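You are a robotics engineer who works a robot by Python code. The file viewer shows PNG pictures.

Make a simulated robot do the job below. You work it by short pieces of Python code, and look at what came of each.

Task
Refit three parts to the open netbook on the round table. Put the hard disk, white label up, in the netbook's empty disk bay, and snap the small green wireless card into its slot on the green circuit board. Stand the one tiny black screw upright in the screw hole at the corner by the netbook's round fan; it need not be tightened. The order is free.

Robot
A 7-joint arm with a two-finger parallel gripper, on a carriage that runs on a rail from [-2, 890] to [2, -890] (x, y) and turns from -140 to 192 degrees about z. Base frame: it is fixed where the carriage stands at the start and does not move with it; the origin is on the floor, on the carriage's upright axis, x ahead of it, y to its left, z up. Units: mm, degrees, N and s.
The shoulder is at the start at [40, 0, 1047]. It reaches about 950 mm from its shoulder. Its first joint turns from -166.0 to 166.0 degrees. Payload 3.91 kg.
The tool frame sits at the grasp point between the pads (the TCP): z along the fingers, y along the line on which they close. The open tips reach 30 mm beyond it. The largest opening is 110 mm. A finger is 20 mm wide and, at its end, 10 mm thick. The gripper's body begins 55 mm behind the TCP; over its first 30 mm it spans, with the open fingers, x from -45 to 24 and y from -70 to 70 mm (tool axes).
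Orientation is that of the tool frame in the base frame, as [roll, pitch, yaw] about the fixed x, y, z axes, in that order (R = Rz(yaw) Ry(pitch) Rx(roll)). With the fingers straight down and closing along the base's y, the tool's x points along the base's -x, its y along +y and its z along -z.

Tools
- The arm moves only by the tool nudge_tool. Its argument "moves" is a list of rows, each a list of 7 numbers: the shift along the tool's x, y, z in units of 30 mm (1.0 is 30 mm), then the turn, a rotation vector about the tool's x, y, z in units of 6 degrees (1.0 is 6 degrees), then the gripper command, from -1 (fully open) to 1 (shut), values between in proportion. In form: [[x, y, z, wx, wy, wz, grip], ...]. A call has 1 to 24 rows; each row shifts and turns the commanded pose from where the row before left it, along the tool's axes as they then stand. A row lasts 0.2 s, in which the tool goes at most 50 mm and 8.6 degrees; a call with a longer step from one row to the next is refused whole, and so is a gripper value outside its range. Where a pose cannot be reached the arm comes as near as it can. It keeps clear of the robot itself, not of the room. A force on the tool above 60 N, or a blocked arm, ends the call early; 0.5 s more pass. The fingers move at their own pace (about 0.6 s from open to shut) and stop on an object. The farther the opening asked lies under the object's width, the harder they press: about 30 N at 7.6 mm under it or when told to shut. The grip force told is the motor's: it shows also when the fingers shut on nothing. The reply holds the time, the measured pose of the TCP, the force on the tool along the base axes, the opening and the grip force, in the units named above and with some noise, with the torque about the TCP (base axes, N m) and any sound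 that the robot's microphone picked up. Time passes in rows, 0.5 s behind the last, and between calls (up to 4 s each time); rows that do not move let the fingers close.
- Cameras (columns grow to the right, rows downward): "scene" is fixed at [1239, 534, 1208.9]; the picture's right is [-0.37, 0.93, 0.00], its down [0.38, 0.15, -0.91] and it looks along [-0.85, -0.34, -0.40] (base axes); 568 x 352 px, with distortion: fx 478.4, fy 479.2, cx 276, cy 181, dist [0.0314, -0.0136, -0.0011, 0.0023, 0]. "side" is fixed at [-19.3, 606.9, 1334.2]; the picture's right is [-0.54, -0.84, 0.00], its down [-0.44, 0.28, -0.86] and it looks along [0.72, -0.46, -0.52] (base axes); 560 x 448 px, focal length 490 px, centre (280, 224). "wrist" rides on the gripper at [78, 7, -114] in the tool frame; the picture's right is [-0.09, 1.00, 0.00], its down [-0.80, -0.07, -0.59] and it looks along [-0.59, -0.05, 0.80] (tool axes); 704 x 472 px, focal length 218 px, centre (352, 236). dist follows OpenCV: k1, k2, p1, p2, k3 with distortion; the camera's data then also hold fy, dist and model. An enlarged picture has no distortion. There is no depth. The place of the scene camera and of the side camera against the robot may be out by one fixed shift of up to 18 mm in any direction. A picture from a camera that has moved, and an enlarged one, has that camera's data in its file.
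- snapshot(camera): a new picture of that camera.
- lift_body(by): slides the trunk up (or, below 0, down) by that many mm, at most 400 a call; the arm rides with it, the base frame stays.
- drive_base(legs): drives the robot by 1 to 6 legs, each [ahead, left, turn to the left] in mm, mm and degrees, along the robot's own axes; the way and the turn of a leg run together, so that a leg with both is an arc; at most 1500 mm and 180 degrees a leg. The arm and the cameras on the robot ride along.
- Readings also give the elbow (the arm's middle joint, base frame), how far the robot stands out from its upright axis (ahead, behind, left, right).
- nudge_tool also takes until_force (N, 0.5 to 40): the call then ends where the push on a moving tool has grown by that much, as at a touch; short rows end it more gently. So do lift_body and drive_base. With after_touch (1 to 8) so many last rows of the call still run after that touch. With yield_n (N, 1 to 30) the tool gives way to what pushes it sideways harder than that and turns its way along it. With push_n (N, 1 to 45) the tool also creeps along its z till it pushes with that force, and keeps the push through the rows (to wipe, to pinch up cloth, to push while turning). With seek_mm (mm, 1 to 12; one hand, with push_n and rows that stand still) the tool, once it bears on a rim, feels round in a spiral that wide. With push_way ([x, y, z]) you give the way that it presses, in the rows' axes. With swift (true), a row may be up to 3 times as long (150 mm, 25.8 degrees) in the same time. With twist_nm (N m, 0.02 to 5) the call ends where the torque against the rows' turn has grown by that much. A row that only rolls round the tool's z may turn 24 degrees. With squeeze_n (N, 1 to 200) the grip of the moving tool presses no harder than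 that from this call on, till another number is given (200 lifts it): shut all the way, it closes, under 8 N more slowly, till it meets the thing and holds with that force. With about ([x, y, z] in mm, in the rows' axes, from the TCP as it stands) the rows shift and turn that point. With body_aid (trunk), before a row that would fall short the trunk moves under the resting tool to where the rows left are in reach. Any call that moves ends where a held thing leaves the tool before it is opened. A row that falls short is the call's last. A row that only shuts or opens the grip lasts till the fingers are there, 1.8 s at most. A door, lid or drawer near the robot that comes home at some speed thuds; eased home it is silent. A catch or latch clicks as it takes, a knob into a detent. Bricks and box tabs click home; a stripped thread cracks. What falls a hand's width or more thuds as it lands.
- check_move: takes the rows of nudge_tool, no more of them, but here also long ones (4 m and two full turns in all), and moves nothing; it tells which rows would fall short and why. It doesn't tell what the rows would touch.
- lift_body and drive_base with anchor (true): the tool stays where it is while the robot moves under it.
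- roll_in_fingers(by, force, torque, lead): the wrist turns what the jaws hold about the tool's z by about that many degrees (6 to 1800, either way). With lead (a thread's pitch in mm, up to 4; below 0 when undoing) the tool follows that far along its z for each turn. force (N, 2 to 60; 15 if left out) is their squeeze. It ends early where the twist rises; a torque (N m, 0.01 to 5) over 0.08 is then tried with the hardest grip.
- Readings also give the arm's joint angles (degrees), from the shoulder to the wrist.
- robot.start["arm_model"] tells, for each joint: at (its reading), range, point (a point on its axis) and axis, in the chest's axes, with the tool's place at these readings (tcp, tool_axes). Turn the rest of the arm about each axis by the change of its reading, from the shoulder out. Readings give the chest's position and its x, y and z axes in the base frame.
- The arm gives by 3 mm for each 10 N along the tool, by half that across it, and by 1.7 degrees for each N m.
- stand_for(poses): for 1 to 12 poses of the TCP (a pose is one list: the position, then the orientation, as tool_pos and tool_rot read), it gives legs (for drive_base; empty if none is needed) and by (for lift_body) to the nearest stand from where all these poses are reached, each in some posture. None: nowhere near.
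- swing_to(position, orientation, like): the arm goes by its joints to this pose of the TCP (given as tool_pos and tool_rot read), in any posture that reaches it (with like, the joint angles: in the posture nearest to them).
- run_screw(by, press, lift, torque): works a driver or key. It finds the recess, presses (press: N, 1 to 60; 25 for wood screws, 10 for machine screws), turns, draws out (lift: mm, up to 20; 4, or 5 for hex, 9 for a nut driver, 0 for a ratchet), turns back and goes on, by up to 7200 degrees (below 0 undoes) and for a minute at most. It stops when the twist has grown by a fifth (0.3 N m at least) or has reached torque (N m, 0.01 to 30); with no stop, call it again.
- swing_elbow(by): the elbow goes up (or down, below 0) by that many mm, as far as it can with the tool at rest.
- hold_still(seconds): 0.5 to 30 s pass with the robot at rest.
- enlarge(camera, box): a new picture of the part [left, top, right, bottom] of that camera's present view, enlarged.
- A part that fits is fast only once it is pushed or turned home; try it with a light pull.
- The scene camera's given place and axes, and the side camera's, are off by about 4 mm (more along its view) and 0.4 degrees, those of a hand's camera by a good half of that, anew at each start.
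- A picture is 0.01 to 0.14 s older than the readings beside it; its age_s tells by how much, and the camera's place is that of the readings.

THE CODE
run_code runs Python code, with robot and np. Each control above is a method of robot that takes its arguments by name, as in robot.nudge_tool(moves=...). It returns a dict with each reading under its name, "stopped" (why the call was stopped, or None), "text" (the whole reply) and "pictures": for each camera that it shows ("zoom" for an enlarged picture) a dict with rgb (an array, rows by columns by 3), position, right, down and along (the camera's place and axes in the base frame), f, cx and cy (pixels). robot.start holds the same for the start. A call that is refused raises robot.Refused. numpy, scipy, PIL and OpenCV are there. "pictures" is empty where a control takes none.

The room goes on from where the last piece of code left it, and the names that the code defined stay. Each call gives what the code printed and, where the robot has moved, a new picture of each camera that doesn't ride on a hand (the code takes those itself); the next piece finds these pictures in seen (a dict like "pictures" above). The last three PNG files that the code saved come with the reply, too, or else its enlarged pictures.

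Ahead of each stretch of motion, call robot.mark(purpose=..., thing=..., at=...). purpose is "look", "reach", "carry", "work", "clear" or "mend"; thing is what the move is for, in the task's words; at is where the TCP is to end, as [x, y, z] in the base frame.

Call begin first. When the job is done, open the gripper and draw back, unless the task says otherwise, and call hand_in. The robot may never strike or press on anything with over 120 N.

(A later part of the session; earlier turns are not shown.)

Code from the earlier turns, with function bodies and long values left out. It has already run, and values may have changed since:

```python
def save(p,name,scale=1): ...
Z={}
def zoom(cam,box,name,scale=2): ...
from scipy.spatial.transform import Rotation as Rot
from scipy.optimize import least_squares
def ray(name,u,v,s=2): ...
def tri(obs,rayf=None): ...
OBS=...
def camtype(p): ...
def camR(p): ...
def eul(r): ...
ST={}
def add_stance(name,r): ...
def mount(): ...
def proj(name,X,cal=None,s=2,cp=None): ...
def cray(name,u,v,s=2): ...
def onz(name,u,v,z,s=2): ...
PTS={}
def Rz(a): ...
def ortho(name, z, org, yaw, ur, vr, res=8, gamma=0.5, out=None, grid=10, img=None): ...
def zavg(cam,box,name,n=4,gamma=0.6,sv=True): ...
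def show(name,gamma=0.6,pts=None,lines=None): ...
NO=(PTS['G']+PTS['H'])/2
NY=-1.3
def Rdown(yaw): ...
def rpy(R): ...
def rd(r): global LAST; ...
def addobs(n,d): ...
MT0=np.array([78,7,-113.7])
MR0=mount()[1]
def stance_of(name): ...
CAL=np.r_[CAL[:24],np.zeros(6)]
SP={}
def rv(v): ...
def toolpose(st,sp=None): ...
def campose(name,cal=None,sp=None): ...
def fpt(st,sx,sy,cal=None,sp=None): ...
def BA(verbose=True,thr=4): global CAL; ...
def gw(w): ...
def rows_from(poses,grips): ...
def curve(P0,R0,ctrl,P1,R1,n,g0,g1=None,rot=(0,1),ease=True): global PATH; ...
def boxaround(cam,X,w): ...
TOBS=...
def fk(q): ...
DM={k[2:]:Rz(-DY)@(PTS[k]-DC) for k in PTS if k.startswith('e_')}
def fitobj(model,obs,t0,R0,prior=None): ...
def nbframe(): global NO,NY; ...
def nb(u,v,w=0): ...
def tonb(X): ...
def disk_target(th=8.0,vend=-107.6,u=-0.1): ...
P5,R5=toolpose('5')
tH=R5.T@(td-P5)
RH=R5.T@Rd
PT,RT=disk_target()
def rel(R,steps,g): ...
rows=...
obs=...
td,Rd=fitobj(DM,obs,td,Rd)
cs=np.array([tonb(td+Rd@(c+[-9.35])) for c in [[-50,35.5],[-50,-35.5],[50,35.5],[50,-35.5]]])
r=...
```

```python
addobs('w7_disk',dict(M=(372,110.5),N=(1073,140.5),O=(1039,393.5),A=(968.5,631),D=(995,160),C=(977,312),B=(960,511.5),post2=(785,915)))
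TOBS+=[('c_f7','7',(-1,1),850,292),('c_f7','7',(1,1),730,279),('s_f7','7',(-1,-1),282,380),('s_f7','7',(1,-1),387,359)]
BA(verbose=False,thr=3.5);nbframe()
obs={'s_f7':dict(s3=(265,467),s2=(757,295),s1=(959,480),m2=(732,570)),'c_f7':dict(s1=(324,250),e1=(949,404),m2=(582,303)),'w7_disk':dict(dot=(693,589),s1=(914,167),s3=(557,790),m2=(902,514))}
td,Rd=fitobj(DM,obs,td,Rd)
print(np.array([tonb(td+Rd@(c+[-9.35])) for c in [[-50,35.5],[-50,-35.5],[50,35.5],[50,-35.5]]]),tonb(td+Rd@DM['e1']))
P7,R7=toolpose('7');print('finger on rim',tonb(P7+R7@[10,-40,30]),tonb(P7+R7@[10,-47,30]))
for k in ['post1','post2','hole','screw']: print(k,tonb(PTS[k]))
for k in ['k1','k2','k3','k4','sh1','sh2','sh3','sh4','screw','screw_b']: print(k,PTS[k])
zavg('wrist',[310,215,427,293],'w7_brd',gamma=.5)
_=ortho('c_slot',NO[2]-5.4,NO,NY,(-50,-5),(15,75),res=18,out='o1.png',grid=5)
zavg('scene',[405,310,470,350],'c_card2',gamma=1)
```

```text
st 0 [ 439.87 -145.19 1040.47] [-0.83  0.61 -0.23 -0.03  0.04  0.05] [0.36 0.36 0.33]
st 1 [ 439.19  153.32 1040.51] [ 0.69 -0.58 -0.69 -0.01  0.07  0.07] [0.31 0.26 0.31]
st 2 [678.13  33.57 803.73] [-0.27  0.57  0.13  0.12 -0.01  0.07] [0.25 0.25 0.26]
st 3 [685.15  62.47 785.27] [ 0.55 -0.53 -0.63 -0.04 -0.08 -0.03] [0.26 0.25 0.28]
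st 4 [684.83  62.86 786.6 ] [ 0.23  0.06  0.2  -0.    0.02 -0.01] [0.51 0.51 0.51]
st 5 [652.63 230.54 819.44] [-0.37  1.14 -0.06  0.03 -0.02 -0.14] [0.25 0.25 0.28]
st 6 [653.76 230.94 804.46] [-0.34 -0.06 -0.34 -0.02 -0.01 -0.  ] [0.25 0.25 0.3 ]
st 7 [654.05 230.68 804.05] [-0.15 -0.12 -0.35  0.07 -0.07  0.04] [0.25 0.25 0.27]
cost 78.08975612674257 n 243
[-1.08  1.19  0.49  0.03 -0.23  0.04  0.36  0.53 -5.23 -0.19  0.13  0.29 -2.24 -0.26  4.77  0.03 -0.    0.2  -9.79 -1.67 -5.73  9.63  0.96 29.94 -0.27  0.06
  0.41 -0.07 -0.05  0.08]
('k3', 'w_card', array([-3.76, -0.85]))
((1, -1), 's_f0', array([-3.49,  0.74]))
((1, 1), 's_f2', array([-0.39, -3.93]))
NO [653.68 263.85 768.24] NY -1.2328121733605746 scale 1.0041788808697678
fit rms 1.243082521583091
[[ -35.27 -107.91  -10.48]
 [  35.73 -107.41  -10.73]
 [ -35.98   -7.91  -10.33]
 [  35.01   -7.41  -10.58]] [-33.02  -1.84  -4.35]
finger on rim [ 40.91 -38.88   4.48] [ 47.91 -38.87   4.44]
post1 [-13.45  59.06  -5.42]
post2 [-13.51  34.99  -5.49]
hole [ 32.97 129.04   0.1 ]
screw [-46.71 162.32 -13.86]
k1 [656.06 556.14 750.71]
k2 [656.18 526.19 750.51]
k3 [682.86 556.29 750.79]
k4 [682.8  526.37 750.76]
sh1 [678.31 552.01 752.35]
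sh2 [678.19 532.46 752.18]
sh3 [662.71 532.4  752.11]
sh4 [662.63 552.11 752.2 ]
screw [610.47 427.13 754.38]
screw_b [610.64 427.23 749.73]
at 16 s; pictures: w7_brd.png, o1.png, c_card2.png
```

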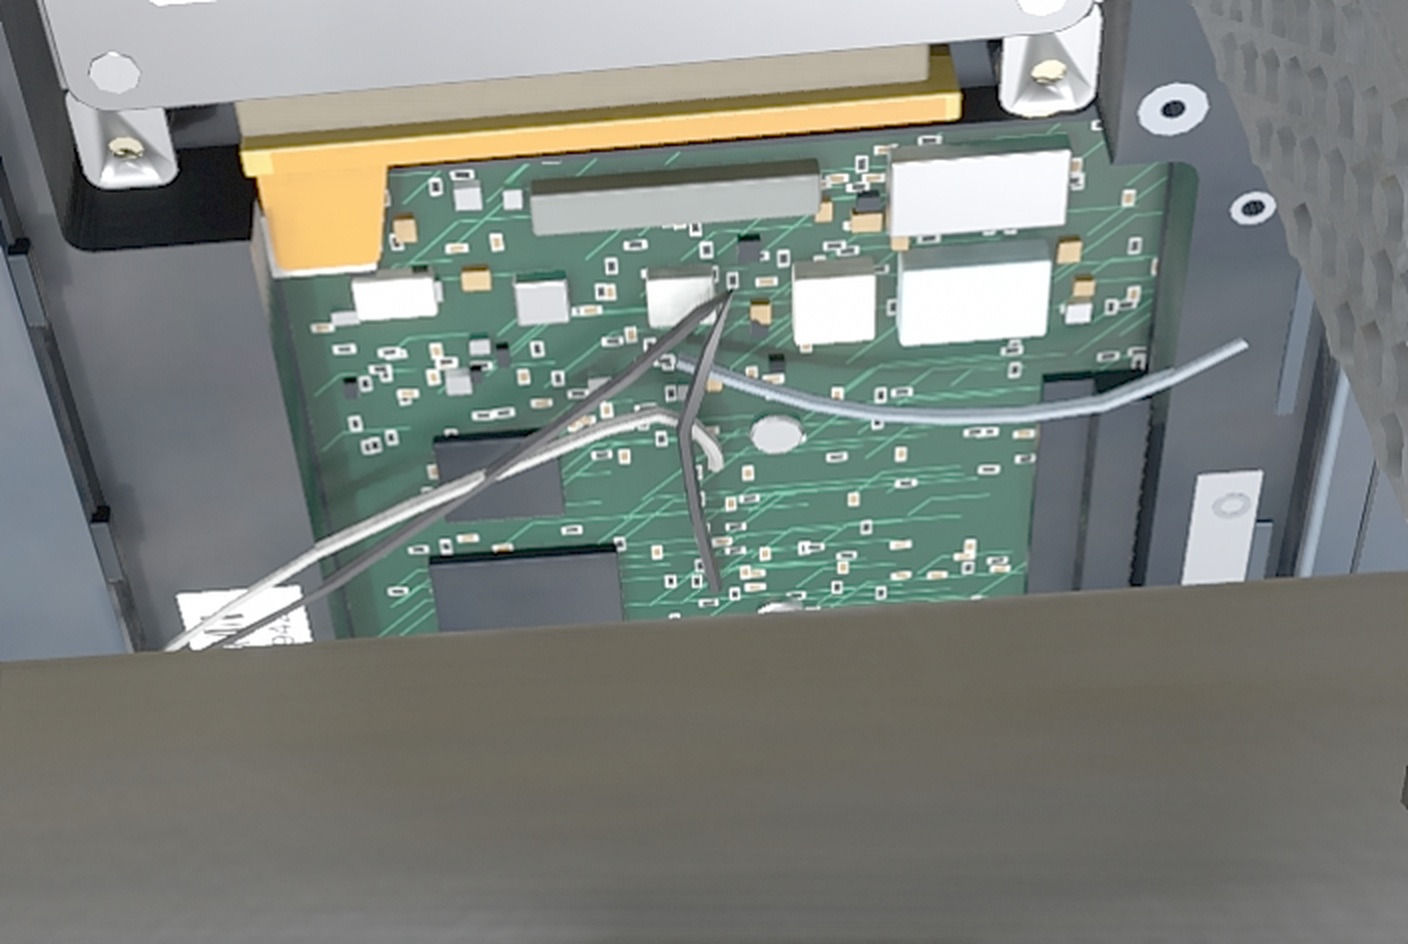

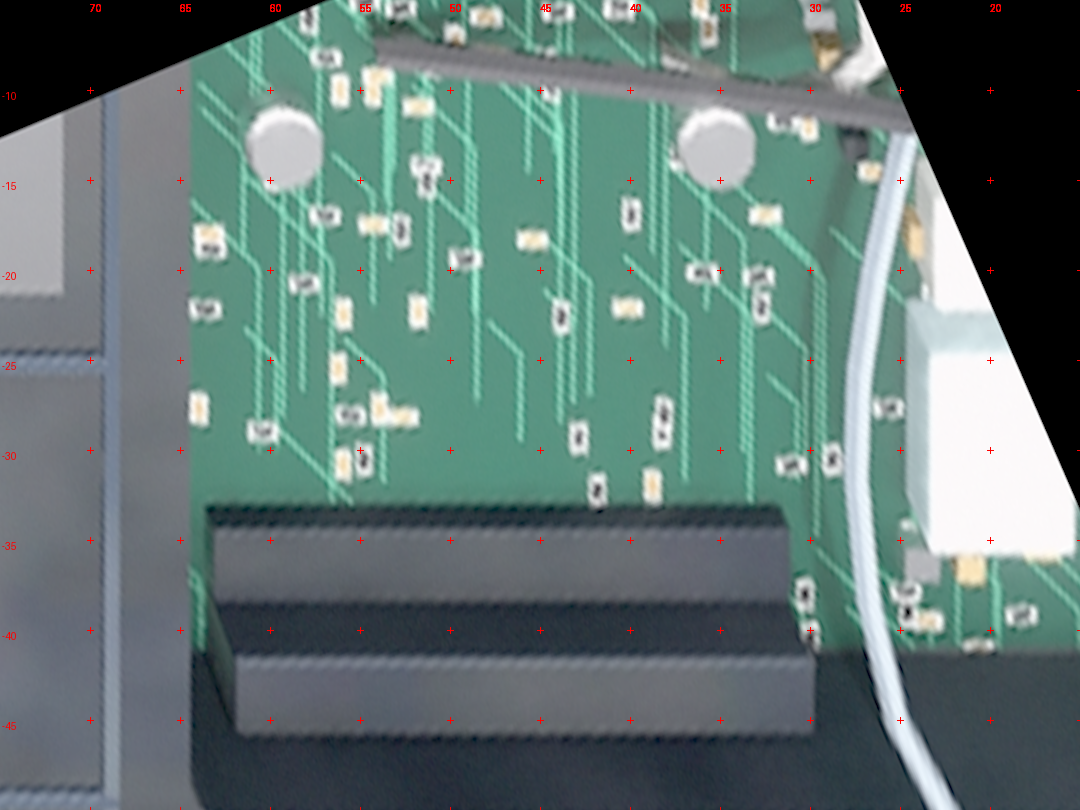

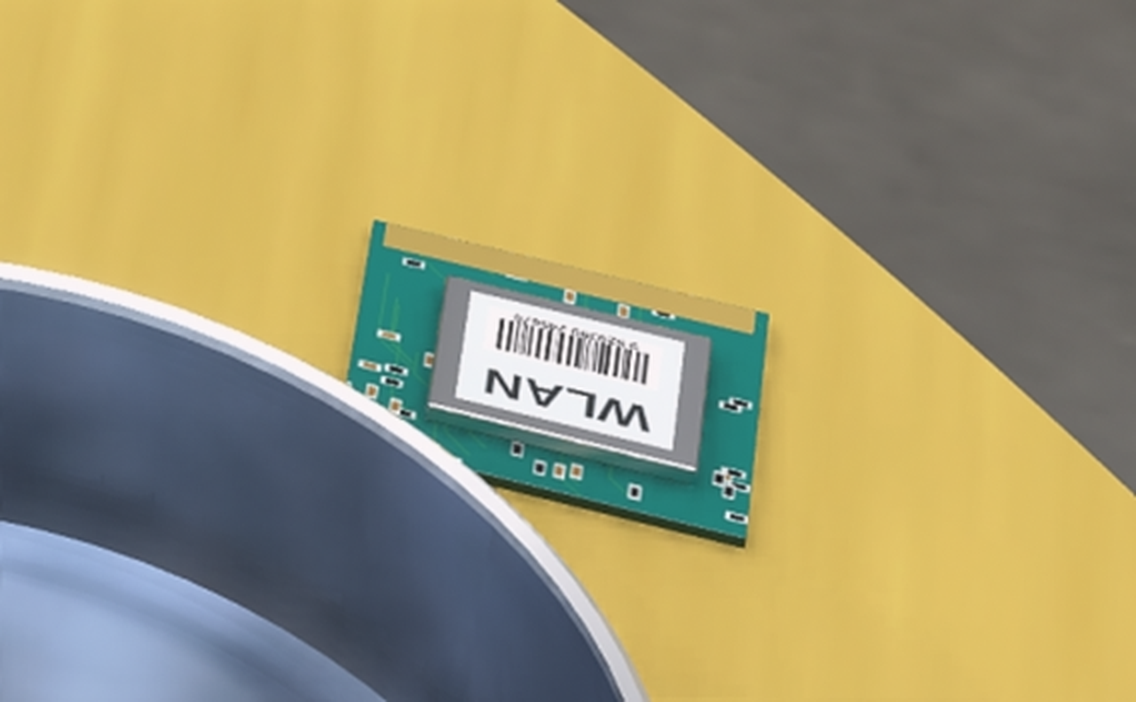

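```python
SH=np.mean([PTS[k] for k in ['sh1','sh2','sh3','sh4']],0);KC=np.mean([PTS[k] for k in ['k1','k2','k3','k4']],0)
print(SH,KC)
GK=np.array([SH[0],SH[1],KC[2]+30]);RK=Rdown(0.1)
PRE=GK+[0,0,9]
rows=curve(P7,R7,[P7+[0,0,90],PRE+[0,0,130]],PRE,RK,19,gw(25.5),rot=(0.06,0.92))
rows[0][6]=gw(76);rows[1][6]=gw(76)
print(PATH[0]);ck=robot.check_move(moves=rows)['text'];print(ck)
if 'every row' in ck:
    robot.mark(purpose='reach',thing='wireless card',at=[float(a) for a in GK])
    r=robot.nudge_tool(moves=rows);rd(r)
    p=add_stance('8',r)
    zavg('wrist',[297,165,414,243],'w8',gamma=.7)
    zavg('side',boxaround('side',KC+[0,0,8],60),'s8')
    zavg('scene',boxaround('scene',KC+[0,0,8],70),'c8')
```

```text
[670.46 542.24 752.21] [669.48 541.25 750.69]
max step 27.98322524980242 7.480177009558652
[[654.05 230.68 804.05]
 [654.09 231.39 811.43]
 [654.3  235.29 822.45]
 [654.78 244.41 834.97]
 [655.54 258.9  846.94]
 [656.53 277.82 857.36]
 [657.71 300.12 865.91]
 [659.02 324.94 872.45]
 [660.41 351.5  876.9 ]
 [661.87 379.1  879.16]
 [663.34 407.04 879.09]
 [664.79 434.62 876.54]
 [666.18 461.03 871.31]
 [667.46 485.36 863.18]
 [668.58 506.48 852.06]
 [669.45 523.07 838.26]
 [670.03 534.1  823.06]
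 [670.33 539.83 808.64]
 [670.44 541.9  797.1 ]
 [670.46 542.24 789.69]]
every row is in reach
clock: 20.0
tool_pos: [668.3, 542.4, 789.6]
tool_rot: [179.7, -0.2, -179.8]
wrist_force: [-0.5, 0.8, -0.2]
wrist_torque: [0.0, -0.02, 0.0]
grip_width: 25.5
grasp_force: 0.1
joint angles: [-21.5, 64.9, -0.9, 60.6, 1.4, 54.6, 20.0]
elbow: [373.2, 428.6, 1173.2]
joints allow a turn about the tool's z of: [170.0, -220.0]
trunk travel left (down, up): [-492.0, 98.0]
robot x, y, heading: [2.5, 301.5, -0.2]
stands out: [725.0, 209.0, 801.0, 1400.0]
chest position: [-1.3, 299.5, 1046.9]
chest axes: [[1.0, -0.0015, 0.0], [0.0015, 1.0, 0.0], [0.0, 0.0, 1.0]]
mount [  77.78    7.07 -113.99] [-27.57 -30.22  91.47]
at 20 s; pictures: scene, side, w8.png, s8.png, c8.png
```

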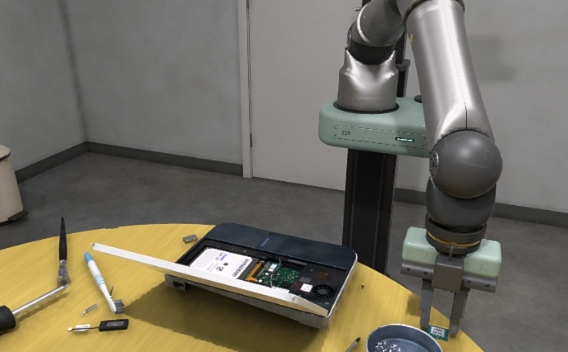

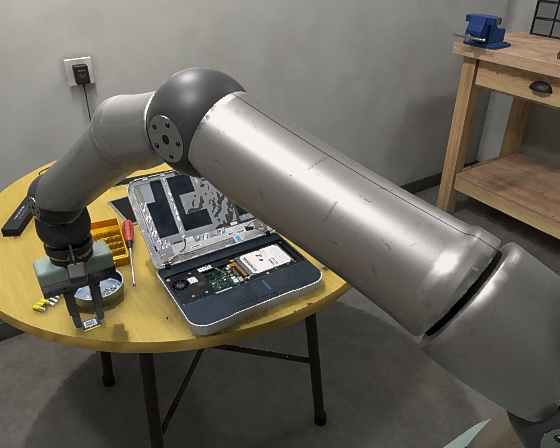

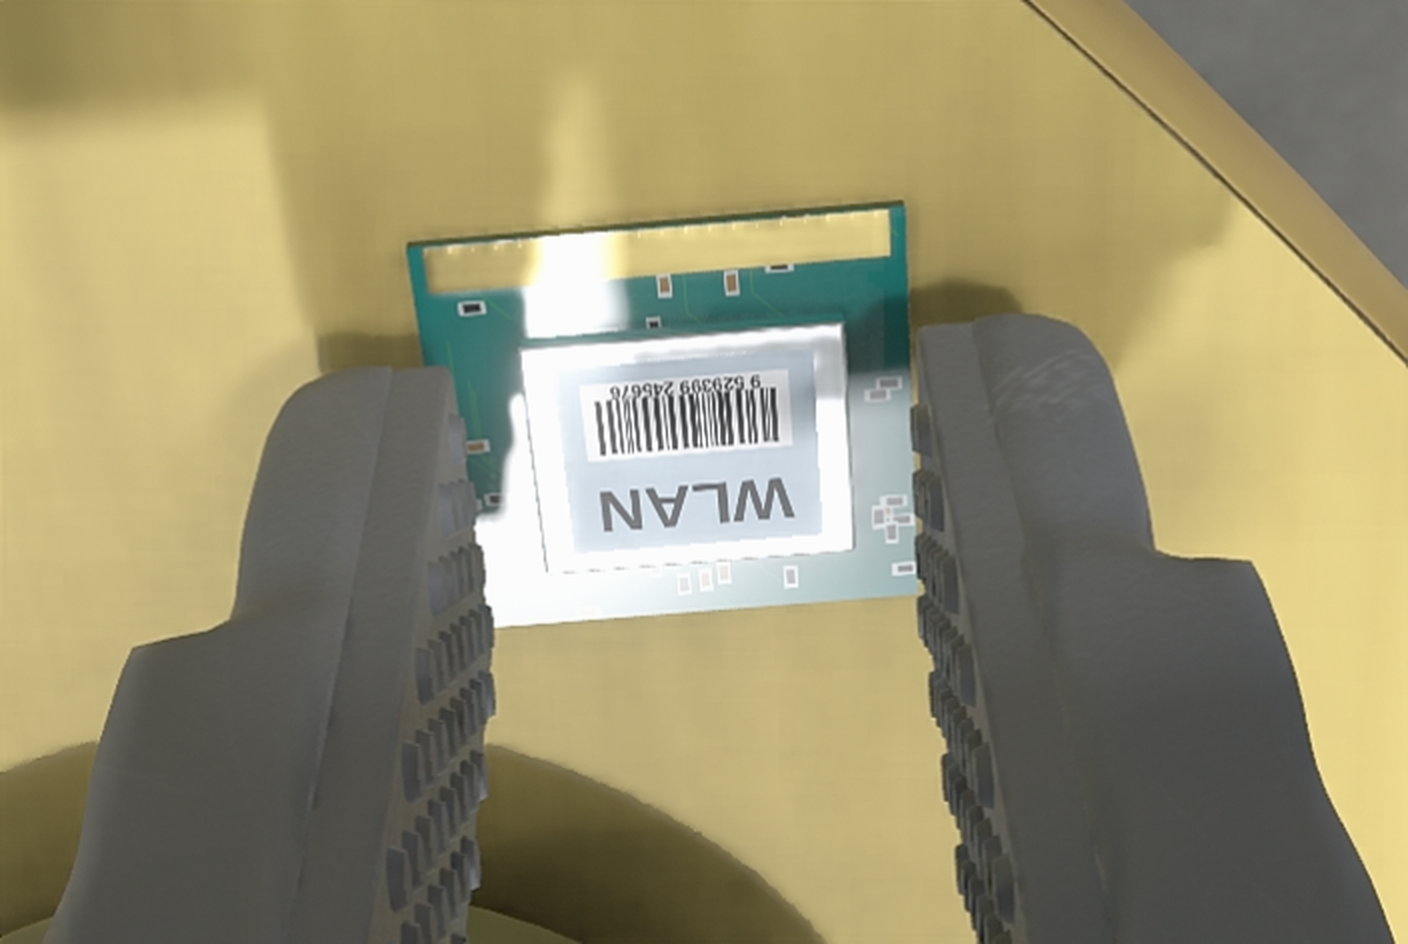

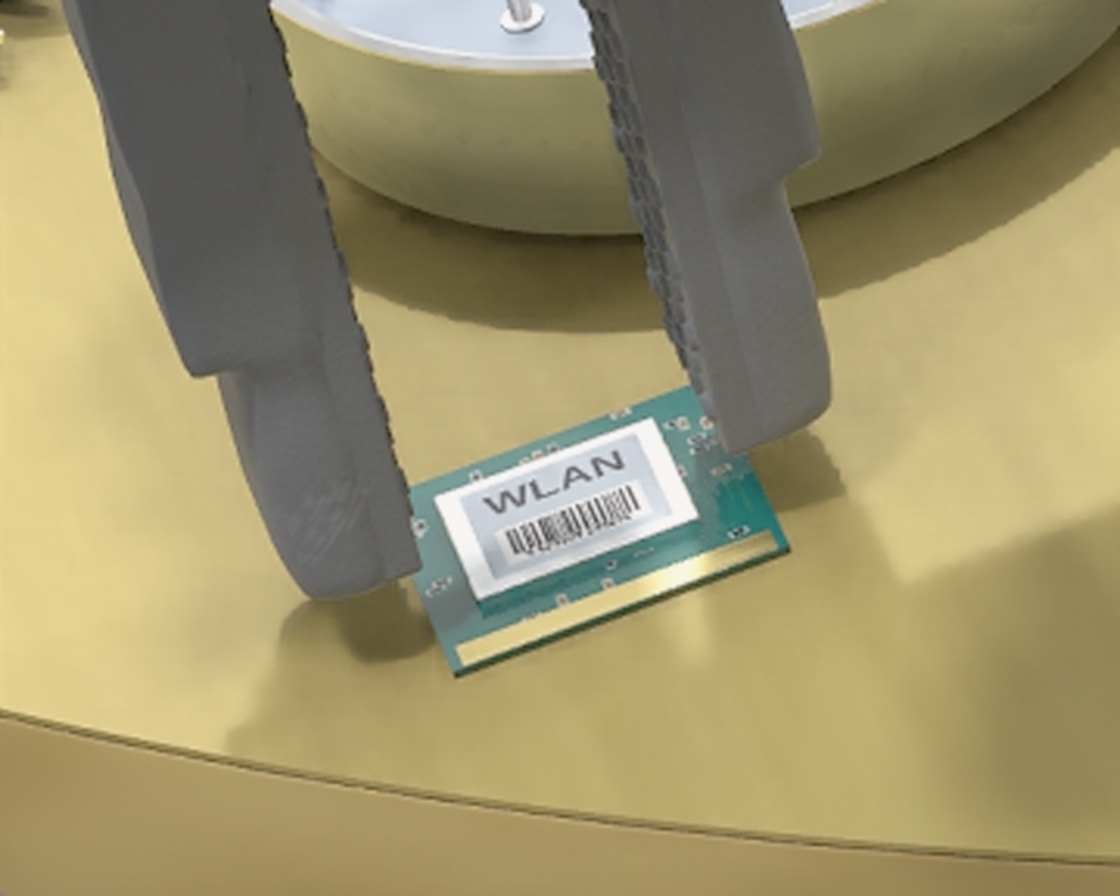

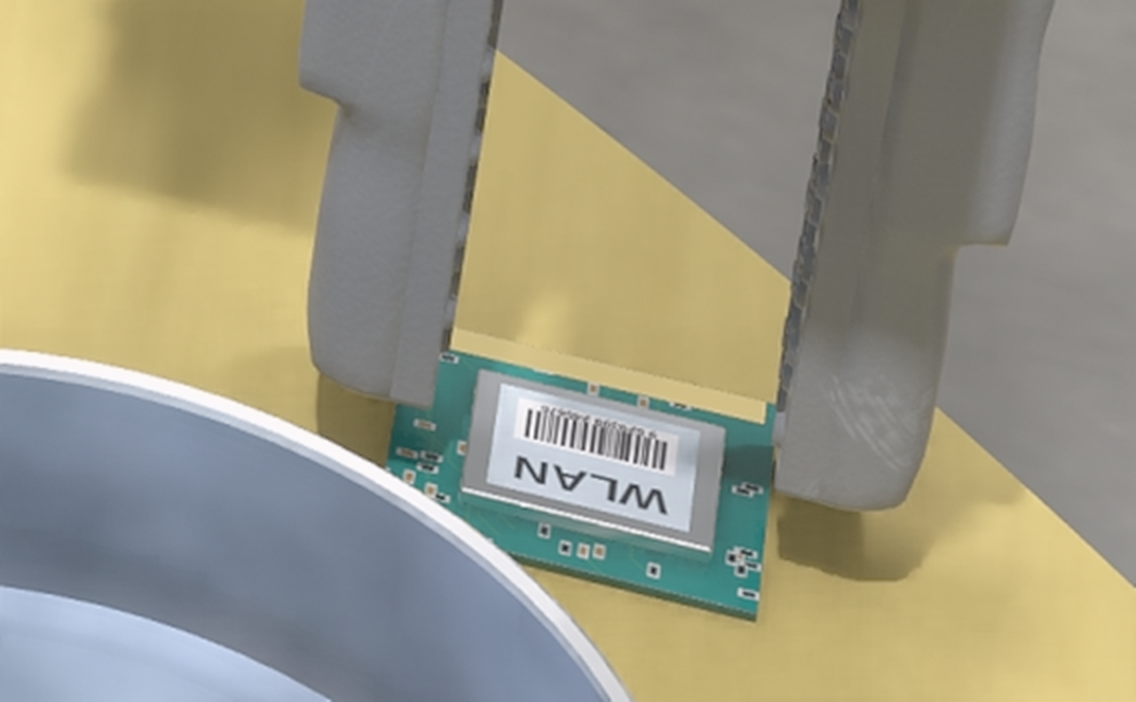

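```python
addobs('w8',dict(k2=(406,249),k1=(905,208),sh3=(521,350),sh4=(842,324),sh1=(853,549),sh2=(548,573),m1=(471.5,308),m2=(731,283),m3=(790.5,576),m4=(664,286)))
addobs('s8',dict(k1=(455,673),k2=(790,547),sh1=(435,497),sh2=(651,418),sh3=(698,516),sh4=(477,599),m1=(738,532),m2=(562,601),m3=(475,477),m4=(608,585)))
addobs('c8',dict(sh3=(480,370),sh4=(724,427),sh1=(710,548),sh2=(462,488),m1=(448,357),m2=(643,402),m3=(653,570),m4=(593,388)))
OBS['k3']=[o for o in OBS['k3'] if o[0]!='w_card']
TOBS+=[('w8','8',(1,-1),450,367),('w8','8',(1,1),917,327),('s8','8',(1,1),419,571),('s8','8',(1,-1),729,455),('c8','8',(-1,-1),432,407),('c8','8',(-1,1),776,490)]
BA(verbose=['k1','k2','k3','k4','sh1','sh2','sh3','sh4','m1','m2','m3','m4','screw_b'],thr=3.5);nbframe()
P8,R8=toolpose('8');print(rpy(R8))
def ontool(name,u,v,st,ax,val):
    c,d=cray(name,u,v);t,R=toolpose(st);c=R.T@(c-t);d=R.T@d;return c+d*(val-c[ax])/d[ax]
for uv in [(860,511),(885,509),(905,498),(922,460),(935,400),(945,330)]: print(ontool('c8',*uv,'8',0,-9))
for uv in [(320,600),(305,594),(280,550),(255,490),(232,430)]: print(ontool('s8',*uv,'8',0,9))
```

```text
st 0 [ 440.05 -145.2  1040.32] [-0.65  0.6  -0.38 -0.04  0.03  0.07] [0.34 0.33 0.31]
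st 1 [ 439.18  153.29 1040.42] [ 0.68 -0.61 -0.78 -0.03  0.08  0.08] [0.29 0.25 0.29]
st 2 [678.06  33.74 803.73] [-0.34  0.74  0.13  0.12 -0.    0.08] [0.24 0.24 0.25]
st 3 [685.05  62.62 785.3 ] [ 0.45 -0.38 -0.6  -0.04 -0.08 -0.02] [0.24 0.23 0.26]
st 4 [684.84  62.89 786.58] [ 0.24  0.09  0.18 -0.01  0.02 -0.  ] [0.51 0.51 0.51]
st 5 [652.44 230.53 819.47] [-0.56  1.13 -0.03  0.03 -0.02 -0.14] [0.22 0.22 0.27]
st 6 [653.57 230.93 804.5 ] [-0.53 -0.07 -0.3  -0.02 -0.01  0.  ] [0.23 0.22 0.29]
st 7 [653.85 230.68 804.06] [-0.35 -0.12 -0.34  0.06 -0.07  0.05] [0.22 0.21 0.25]
st 8 [668.87 542.32 789.98] [ 0.57 -0.08  0.38 -0.05 -0.03  0.01] [0.32 0.34 0.28]
k1 [655.7  556.07 750.67] [0.33 0.35 0.41]
k2 [655.81 526.11 750.49] [0.32 0.33 0.41]
k3 [682.58 556.14 750.59] [0.34 0.35 0.42]
k4 [682.34 526.27 750.82] [0.34 0.34 0.42]
screw_b [610.37 427.15 749.71] [0.28 0.28 0.39]
sh1 [677.89 551.94 752.27] [0.33 0.35 0.41]
sh2 [677.91 532.35 752.16] [0.32 0.34 0.41]
sh3 [662.33 532.32 752.08] [0.32 0.33 0.41]
sh4 [662.24 552.   752.17] [0.33 0.35 0.41]
m1 [659.89 529.59 750.73] [0.32 0.34 0.41]
m2 [659.63 545.47 750.69] [0.33 0.34 0.41]
m3 [680.41 547.92 750.72] [0.33 0.35 0.41]
m4 [659.44 541.4  750.73] [0.33 0.34 0.41]
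cost 82.51296163484956 n 276
[-0.85  1.25  0.55  0.04 -0.24  0.02  0.53  0.4  -4.88 -0.19  0.1   0.27 -2.38 -0.3   4.92  0.03  0.04  0.19 -9.99 -1.82 -5.95  9.6   0.89 29.93 -0.22  0.
  0.37 -0.08 -0.05  0.08]
((1, 1), 's_f2', array([-0.41, -4.2 ]))
((1, -1), 'c_f2', array([-0.38, -3.51]))
NO [653.5  263.87 768.22] NY -1.1907685361799674 scale 1.0037476577554985
[179.74618828337978, -0.16787789449431775, -179.78939443943304]
[-9.   20.11 30.62]
[-9.   21.93 29.83]
[-9.   23.25 28.28]
[-9.   23.98 24.14]
[-9.   24.13 17.98]
[-9.   23.92 10.97]
[ 9.   22.21 29.61]
[ 9.   23.24 28.37]
[ 9.   24.2  22.68]
[ 9.   24.79 15.34]
[ 9.   25.23  8.15]
at 20 s; pictures: none, as the robot has not moved
```

```python
SH=np.mean([PTS[k] for k in ['sh1','sh2','sh3','sh4']],0);KC=np.mean([PTS[k] for k in ['k1','k2','k3','k4']],0);KC[2]=750.7
KY=0.15
KM={k:Rz(-KY)@(PTS[k]-KC) for k in ['k1','k2','k3','k4','sh1','sh2','sh3','sh4','m1','m2','m3','m4']}
GK=np.array([SH[0],SH[1],KC[2]+30]);RK=Rdown(KY)
poses=[(P8,R8)]+[(GK+[0,0,h],RK) for h in [6.5,4,2.2,1.2,0.6,0.1,-0.3]]
r=robot.nudge_tool(moves=rows_from(poses,[gw(25.5)]*7),until_force=2.5);rd(r)
p=add_stance('9',r)
zavg('wrist',[297,165,414,243],'w9',gamma=.7)
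zavg('side',boxaround('side',KC+[0,0,8],60),'s9')
zavg('scene',boxaround('scene',KC+[0,0,8],70),'c9')
```

```text
clock: 21.6
tool_pos: [669.3, 541.6, 781.8]
tool_rot: [-179.8, 0.2, -179.8]
wrist_force: [-0.2, 1.3, 0.2]
wrist_torque: [0.02, 0.0, 0.02]
grip_width: 25.5
grasp_force: 0.0
joint angles: [-21.8, 66.0, -1.2, 60.0, 1.1, 54.1, 20.3]
elbow: [374.7, 431.0, 1167.9]
joints allow a turn about the tool's z of: [170.0, -220.0]
trunk travel left (down, up): [-492.0, 98.0]
robot x, y, heading: [2.5, 301.5, -0.2]
stands out: [726.0, 209.0, 801.0, 1400.0]
chest position: [-1.4, 299.5, 1046.9]
chest axes: [[1.0, -0.0015, 0.0], [0.0015, 1.0, 0.0], [0.0, 0.0, 1.0]]
mount [  75.69    7.68 -110.89] [-27.52 -30.07  91.51]
at 22 s; pictures: scene, side, w9.png, s9.png, c9.png
```

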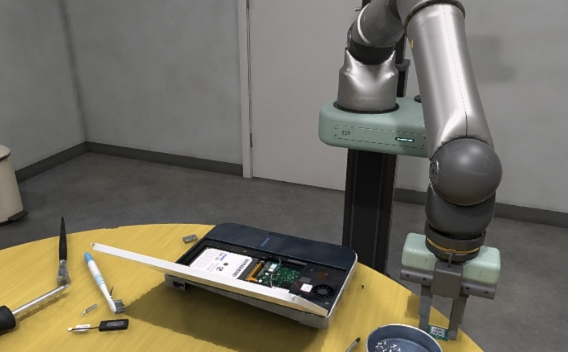

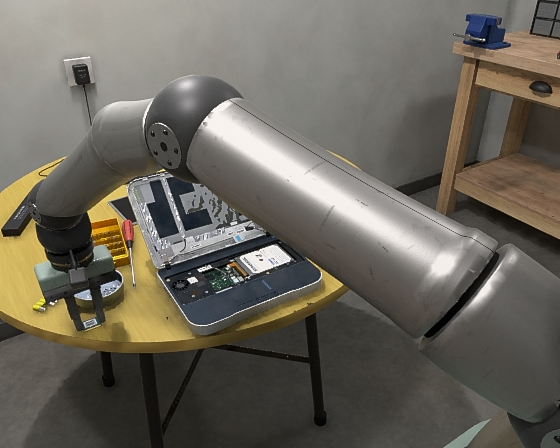

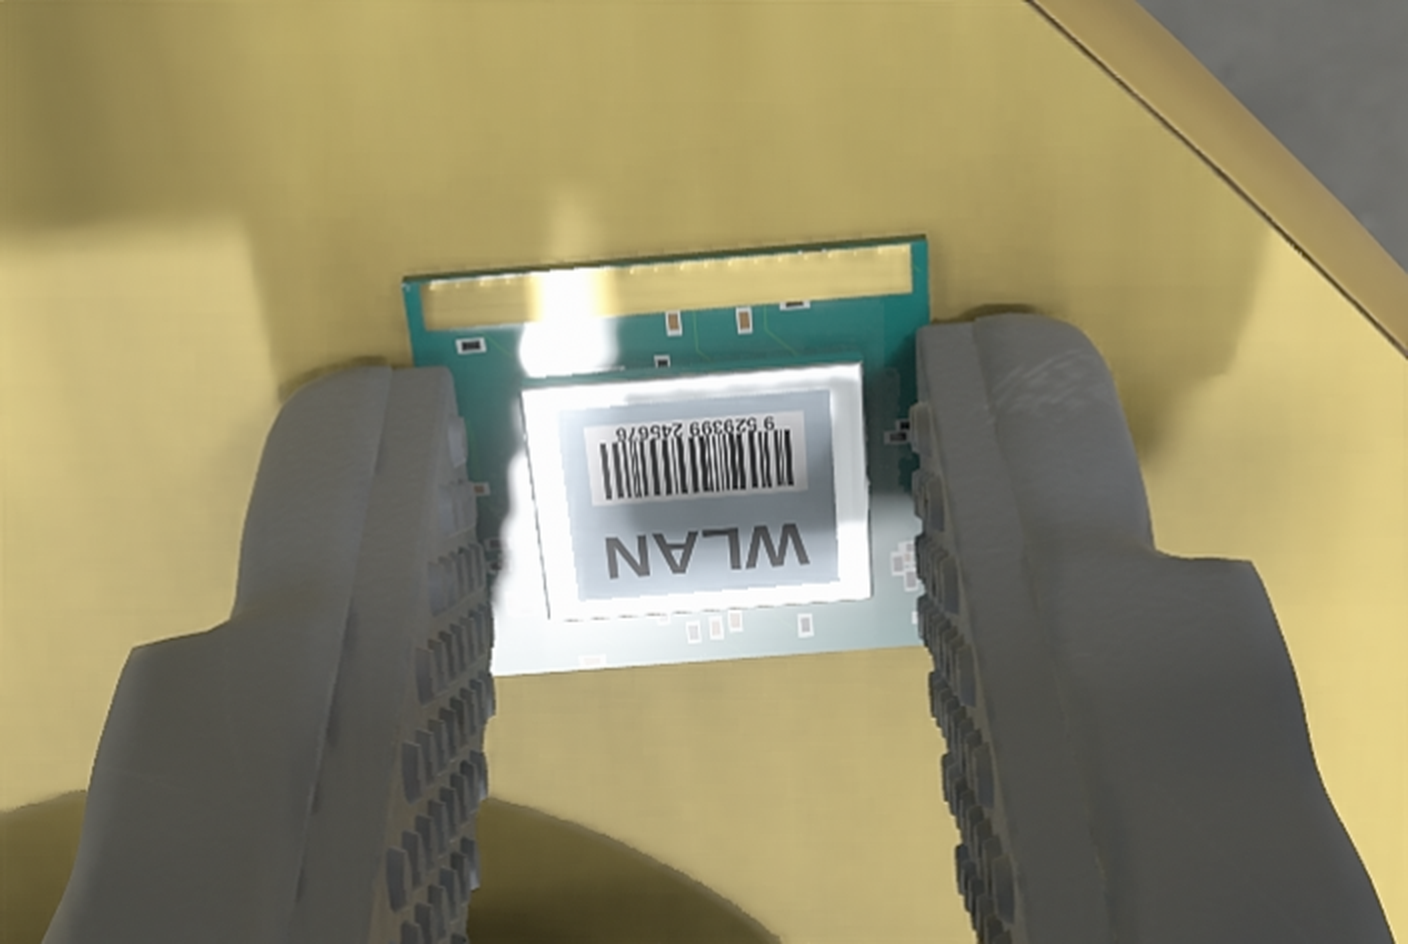

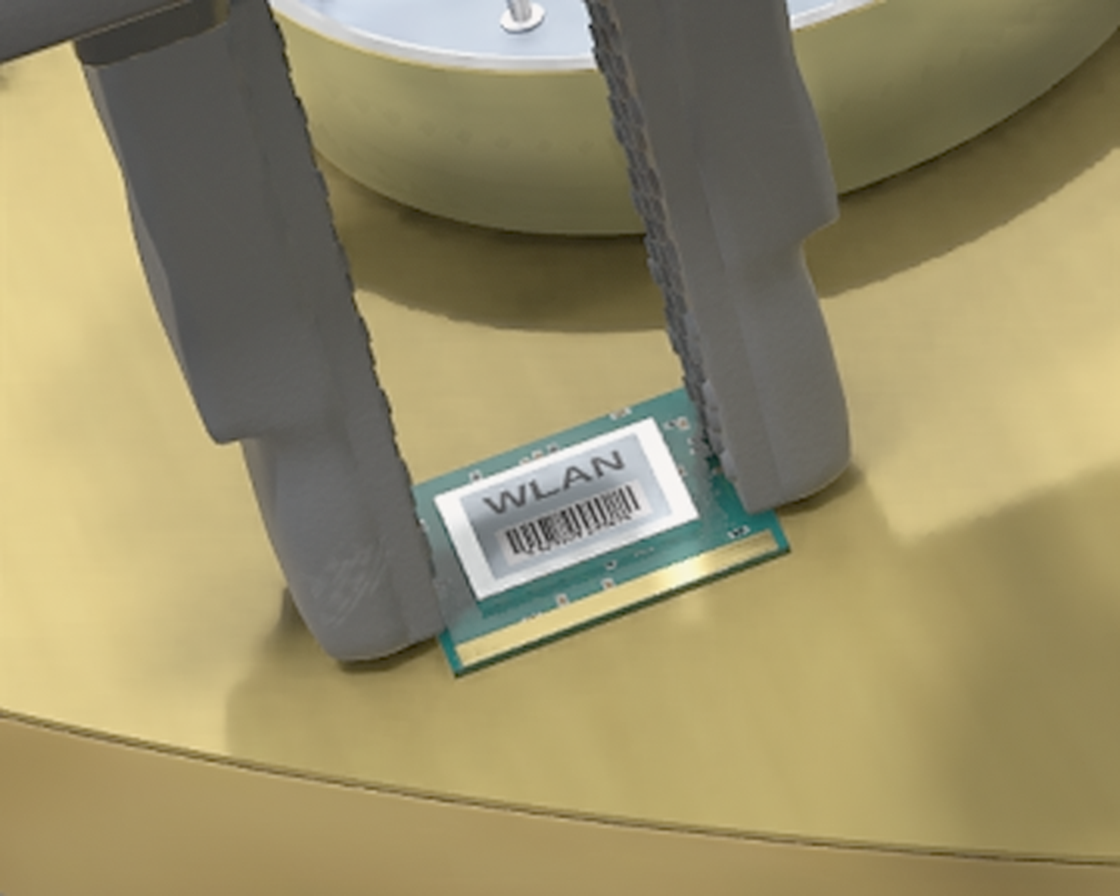

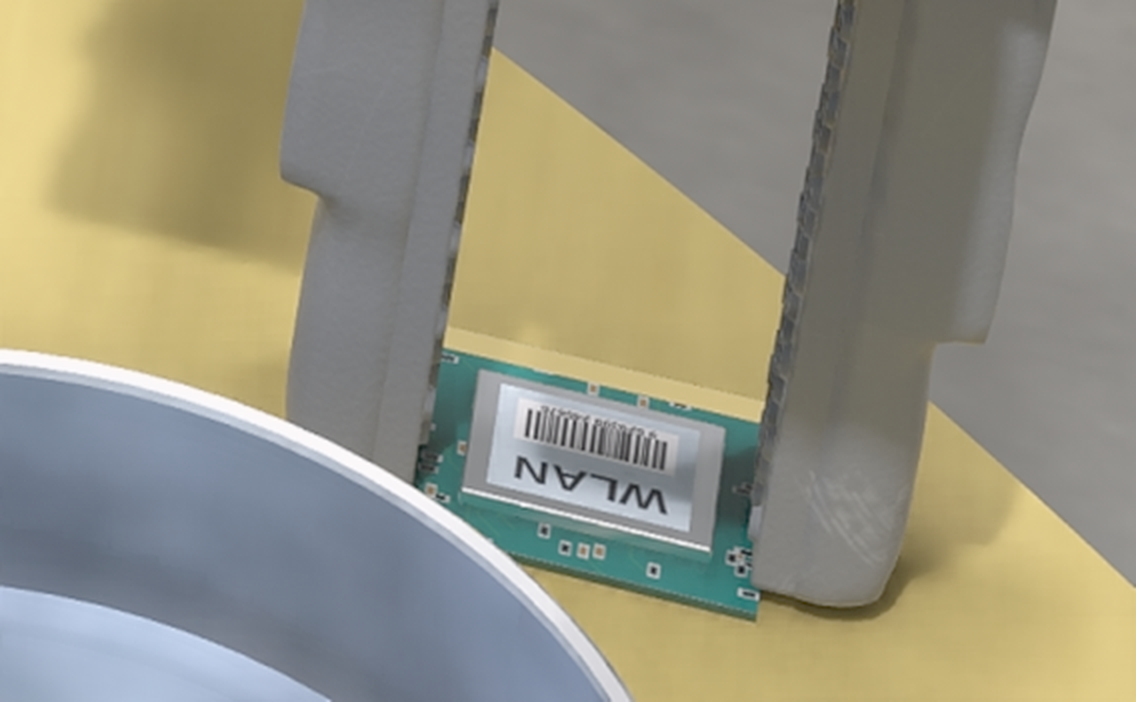

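```python
def loc(st):
    ob=[(n,PTS[k],(u,v)) for k in OBS if k in PTS for n,u,v in OBS[k] if camtype(Z[n])=='wrist' and stance_of(n)==st]
    tb=[t for t in TOBS if t[1]==st];S=ST[st]
    def res(x):
        sp={st:x};t,R=toolpose(st,sp)
        o=[(proj(n,X,cp=campose(n,None,sp))-uv)/1.2 for n,X,uv in ob]
        o+=[(proj(n,fpt(st,sx,sy,None,sp),cp=campose(n,None,sp))-[u,v])/2 for n,_,(sx,sy),u,v in tb]
        o+=[x/[.7,.7,.7,.1,.1,.1],(t+R@(MT0+CAL[24:27])-S['cpos'])/.7,Rot.from_matrix(S['cR'].T@R@MR0@rv(CAL[27:30])).as_rotvec(degrees=True)/.1]
        return np.concatenate(o)
    s=least_squares(res,np.zeros(6));SP[st]=s.x;P,R=toolpose(st);print('loc',st,P,np.array(rpy(R)),'rms',np.sqrt(np.mean(s.fun**2)),'max',np.abs(s.fun).max());return P,R
addobs('w9',dict(k2=(402,284),k1=(927,241),sh3=(522,391),sh4=(862,363),sh1=(870,598),sh2=(550,621),m1=(471,345.5),m2=(743.5,320),m3=(806,625),m4=(673,323)))
TOBS+=[('s9','9',(1,1),445,631),('s9','9',(1,-1),751,514),('c9','9',(-1,1),750,587)]
P9,R9=loc('9');print(GK)
```

```text
loc 9 [670.35 541.93 781.05] [-179.81    0.15 -179.81] rms 0.7331048732069272 max 2.4942832004887805
[670.09 542.15 780.7 ]
at 22 s; pictures: none, as the robot has not moved
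```

```python
r=robot.nudge_tool(moves=rel(R9,[[0,0,-0.35]],gw(25.5))+[[0,0,0,0,0,0,gw(14)],[0,0,0,0,0,0,gw(14)]]);rd(r)
p=add_stance('10',r)
zavg('wrist',[297,165,414,243],'w10',gamma=.7)
zavg('scene',boxaround('scene',KC+[0,0,8],70),'c10')
```

```text
clock: 22.6
tool_pos: [669.2, 542.1, 781.6]
tool_rot: [-179.9, 0.2, -179.8]
wrist_force: [-0.7, 2.1, 2.6]
mean force: [0.41, 0.49, 2.34]
wrist_torque: [0.0, 0.03, -0.03]
grip_width: 19.2
grasp_force: 18.4
joint angles: [-21.7, 66.0, -1.2, 59.9, 1.2, 54.0, 20.3]
elbow: [376.1, 429.6, 1164.9]
joints allow a turn about the tool's z of: [170.0, -220.0]
trunk travel left (down, up): [-492.0, 98.0]
robot x, y, heading: [2.4, 301.5, -0.2]
stands out: [726.0, 209.0, 801.0, 1400.0]
chest position: [-1.5, 299.5, 1046.9]
chest axes: [[1.0, -0.0014, 0.0002], [0.0014, 1.0, 0.0], [-0.0002, 0.0, 1.0]]
mount [  75.69    7.67 -110.88] [-27.54 -30.08  91.51]
at 23 s; pictures: scene, side, w10.png, c10.png
```

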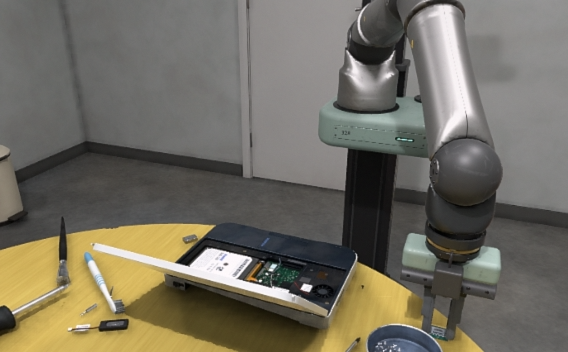

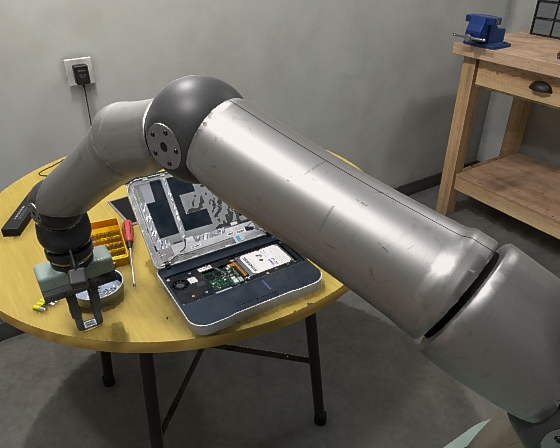

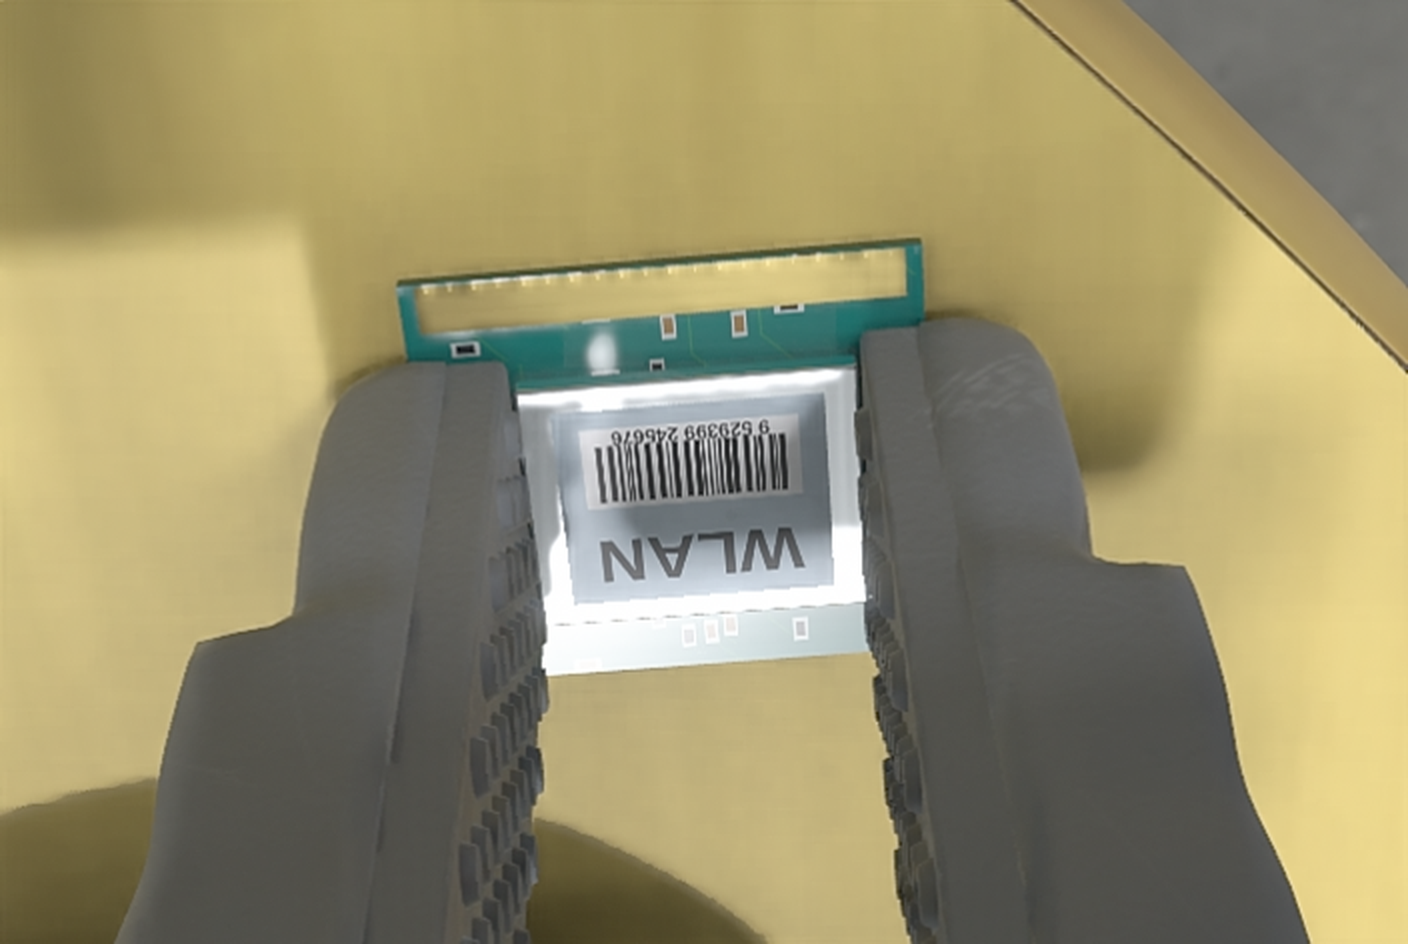

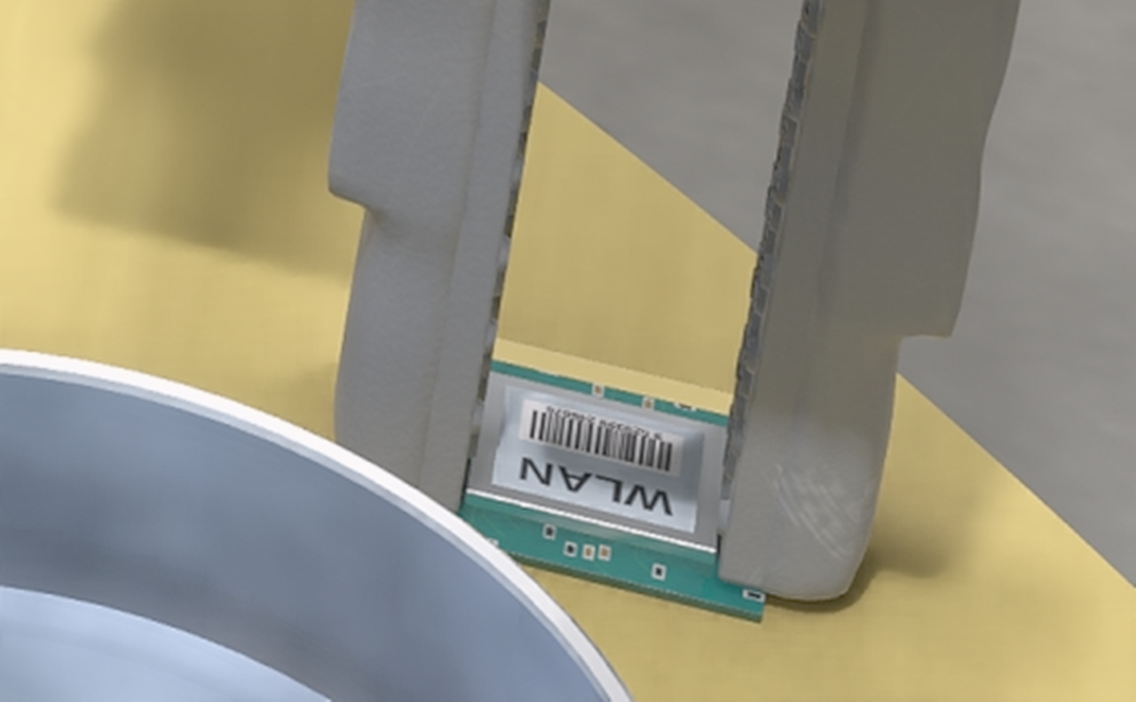

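```python
SP['10']=SP['9'].copy();SP['10'][2]-=0.1
P10,R10=toolpose('10')
tk,Rk=fitobj(KM,{'w10':dict(k2=(396,288),k1=(921,245),sh3=(517,395),sh4=(856,367),m1=(465,349.5),m2=(739,324),m3=(800.5,629),m4=(668,327))},KC,Rz(KY),prior=np.array([1,1,.1,.2,.2,1]))
tK=R10.T@(tk-P10);RKh=R10.T@Rk;print(tK,rpy(RKh))
for n,uv in [('c_slot',(880,345)),('c_slot',(700,615))]: print('wall',tonb(onz(n,*uv,NO[2])))
def card_target(u=-24.8,v=45.8,w=-4.45):
    Rk=Rz(NY);Rt=Rk@RKh.T;return nb(u,v,w)-Rt@tK,Rt
PT,RT=card_target();print(PT,rpy(RT))
PRE=PT+[0,0,8]
rows=curve(P10,R10,[P10+[0,0,95],PRE+[0,0,75]],PRE,RT,14,gw(14))
print(PATH[0])
robot.mark(purpose='carry',thing='wireless card',at=[float(a) for a in PT])
r=robot.nudge_tool(moves=rows);rd(r)
p=add_stance('11',r)
zavg('wrist',[270,140,510,301],'w11',gamma=.5)
zavg('side',boxaround('side',nb(-25,47,3),60),'s11')
zavg('scene',boxaround('scene',nb(-25,47,3),70),'c11')
```

```text
fit rms 0.3323729399746527
[ 1.23 -1.   30.06] [-179.93640993464174, -0.144392392375061, -179.97551058090144]
wall [-38.27  67.24   0.  ]
wall [-9.89 67.09  0.  ]
[630.83 311.18 793.83] [-179.93634802212642, 0.14436511044668154, 178.833881200644]
max step 28.657646717437284 0.13229316731979515
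[[670.25 542.43 780.75]
 [670.14 541.8  789.17]
 [669.46 537.79 802.76]
 [667.67 527.28 818.44]
 [664.67 509.69 832.67]
 [660.75 486.72 843.62]
 [656.27 460.4  850.94]
 [651.49 432.4  854.71]
 [646.68 404.15 855.04]
 [642.05 377.02 851.98]
 [637.87 352.44 845.52]
 [634.41 332.14 835.63]
 [632.05 318.29 822.91]
 [631.01 312.19 810.2 ]
 [630.83 311.18 801.83]]
clock: 25.8
tool_pos: [630.9, 312.7, 801.7]
tool_rot: [-179.9, -0.1, 178.9]
wrist_force: [0.0, 0.3, 0.3]
wrist_torque: [0.03, 0.01, 0.01]
grip_width: 19.2
grasp_force: 18.0
joint angles: [-2.0, 52.3, -1.0, 85.9, 1.1, 41.9, 1.6]
elbow: [363.9, 308.1, 1249.4]
joints allow a turn about the tool's z of: [210.0, -210.0]
trunk travel left (down, up): [-492.0, 98.0]
robot x, y, heading: [2.4, 301.5, -0.2]
stands out: [679.0, 209.0, 801.0, 1400.0]
chest position: [-1.4, 299.5, 1046.9]
chest axes: [[1.0, -0.0015, 0.0001], [0.0015, 1.0, 0.0], [-0.0001, 0.0, 1.0]]
mount [  79.14    6.39 -112.47] [-27.6  -30.1   91.57]
at 26 s; pictures: scene, side, w11.png, s11.png, c11.png
```

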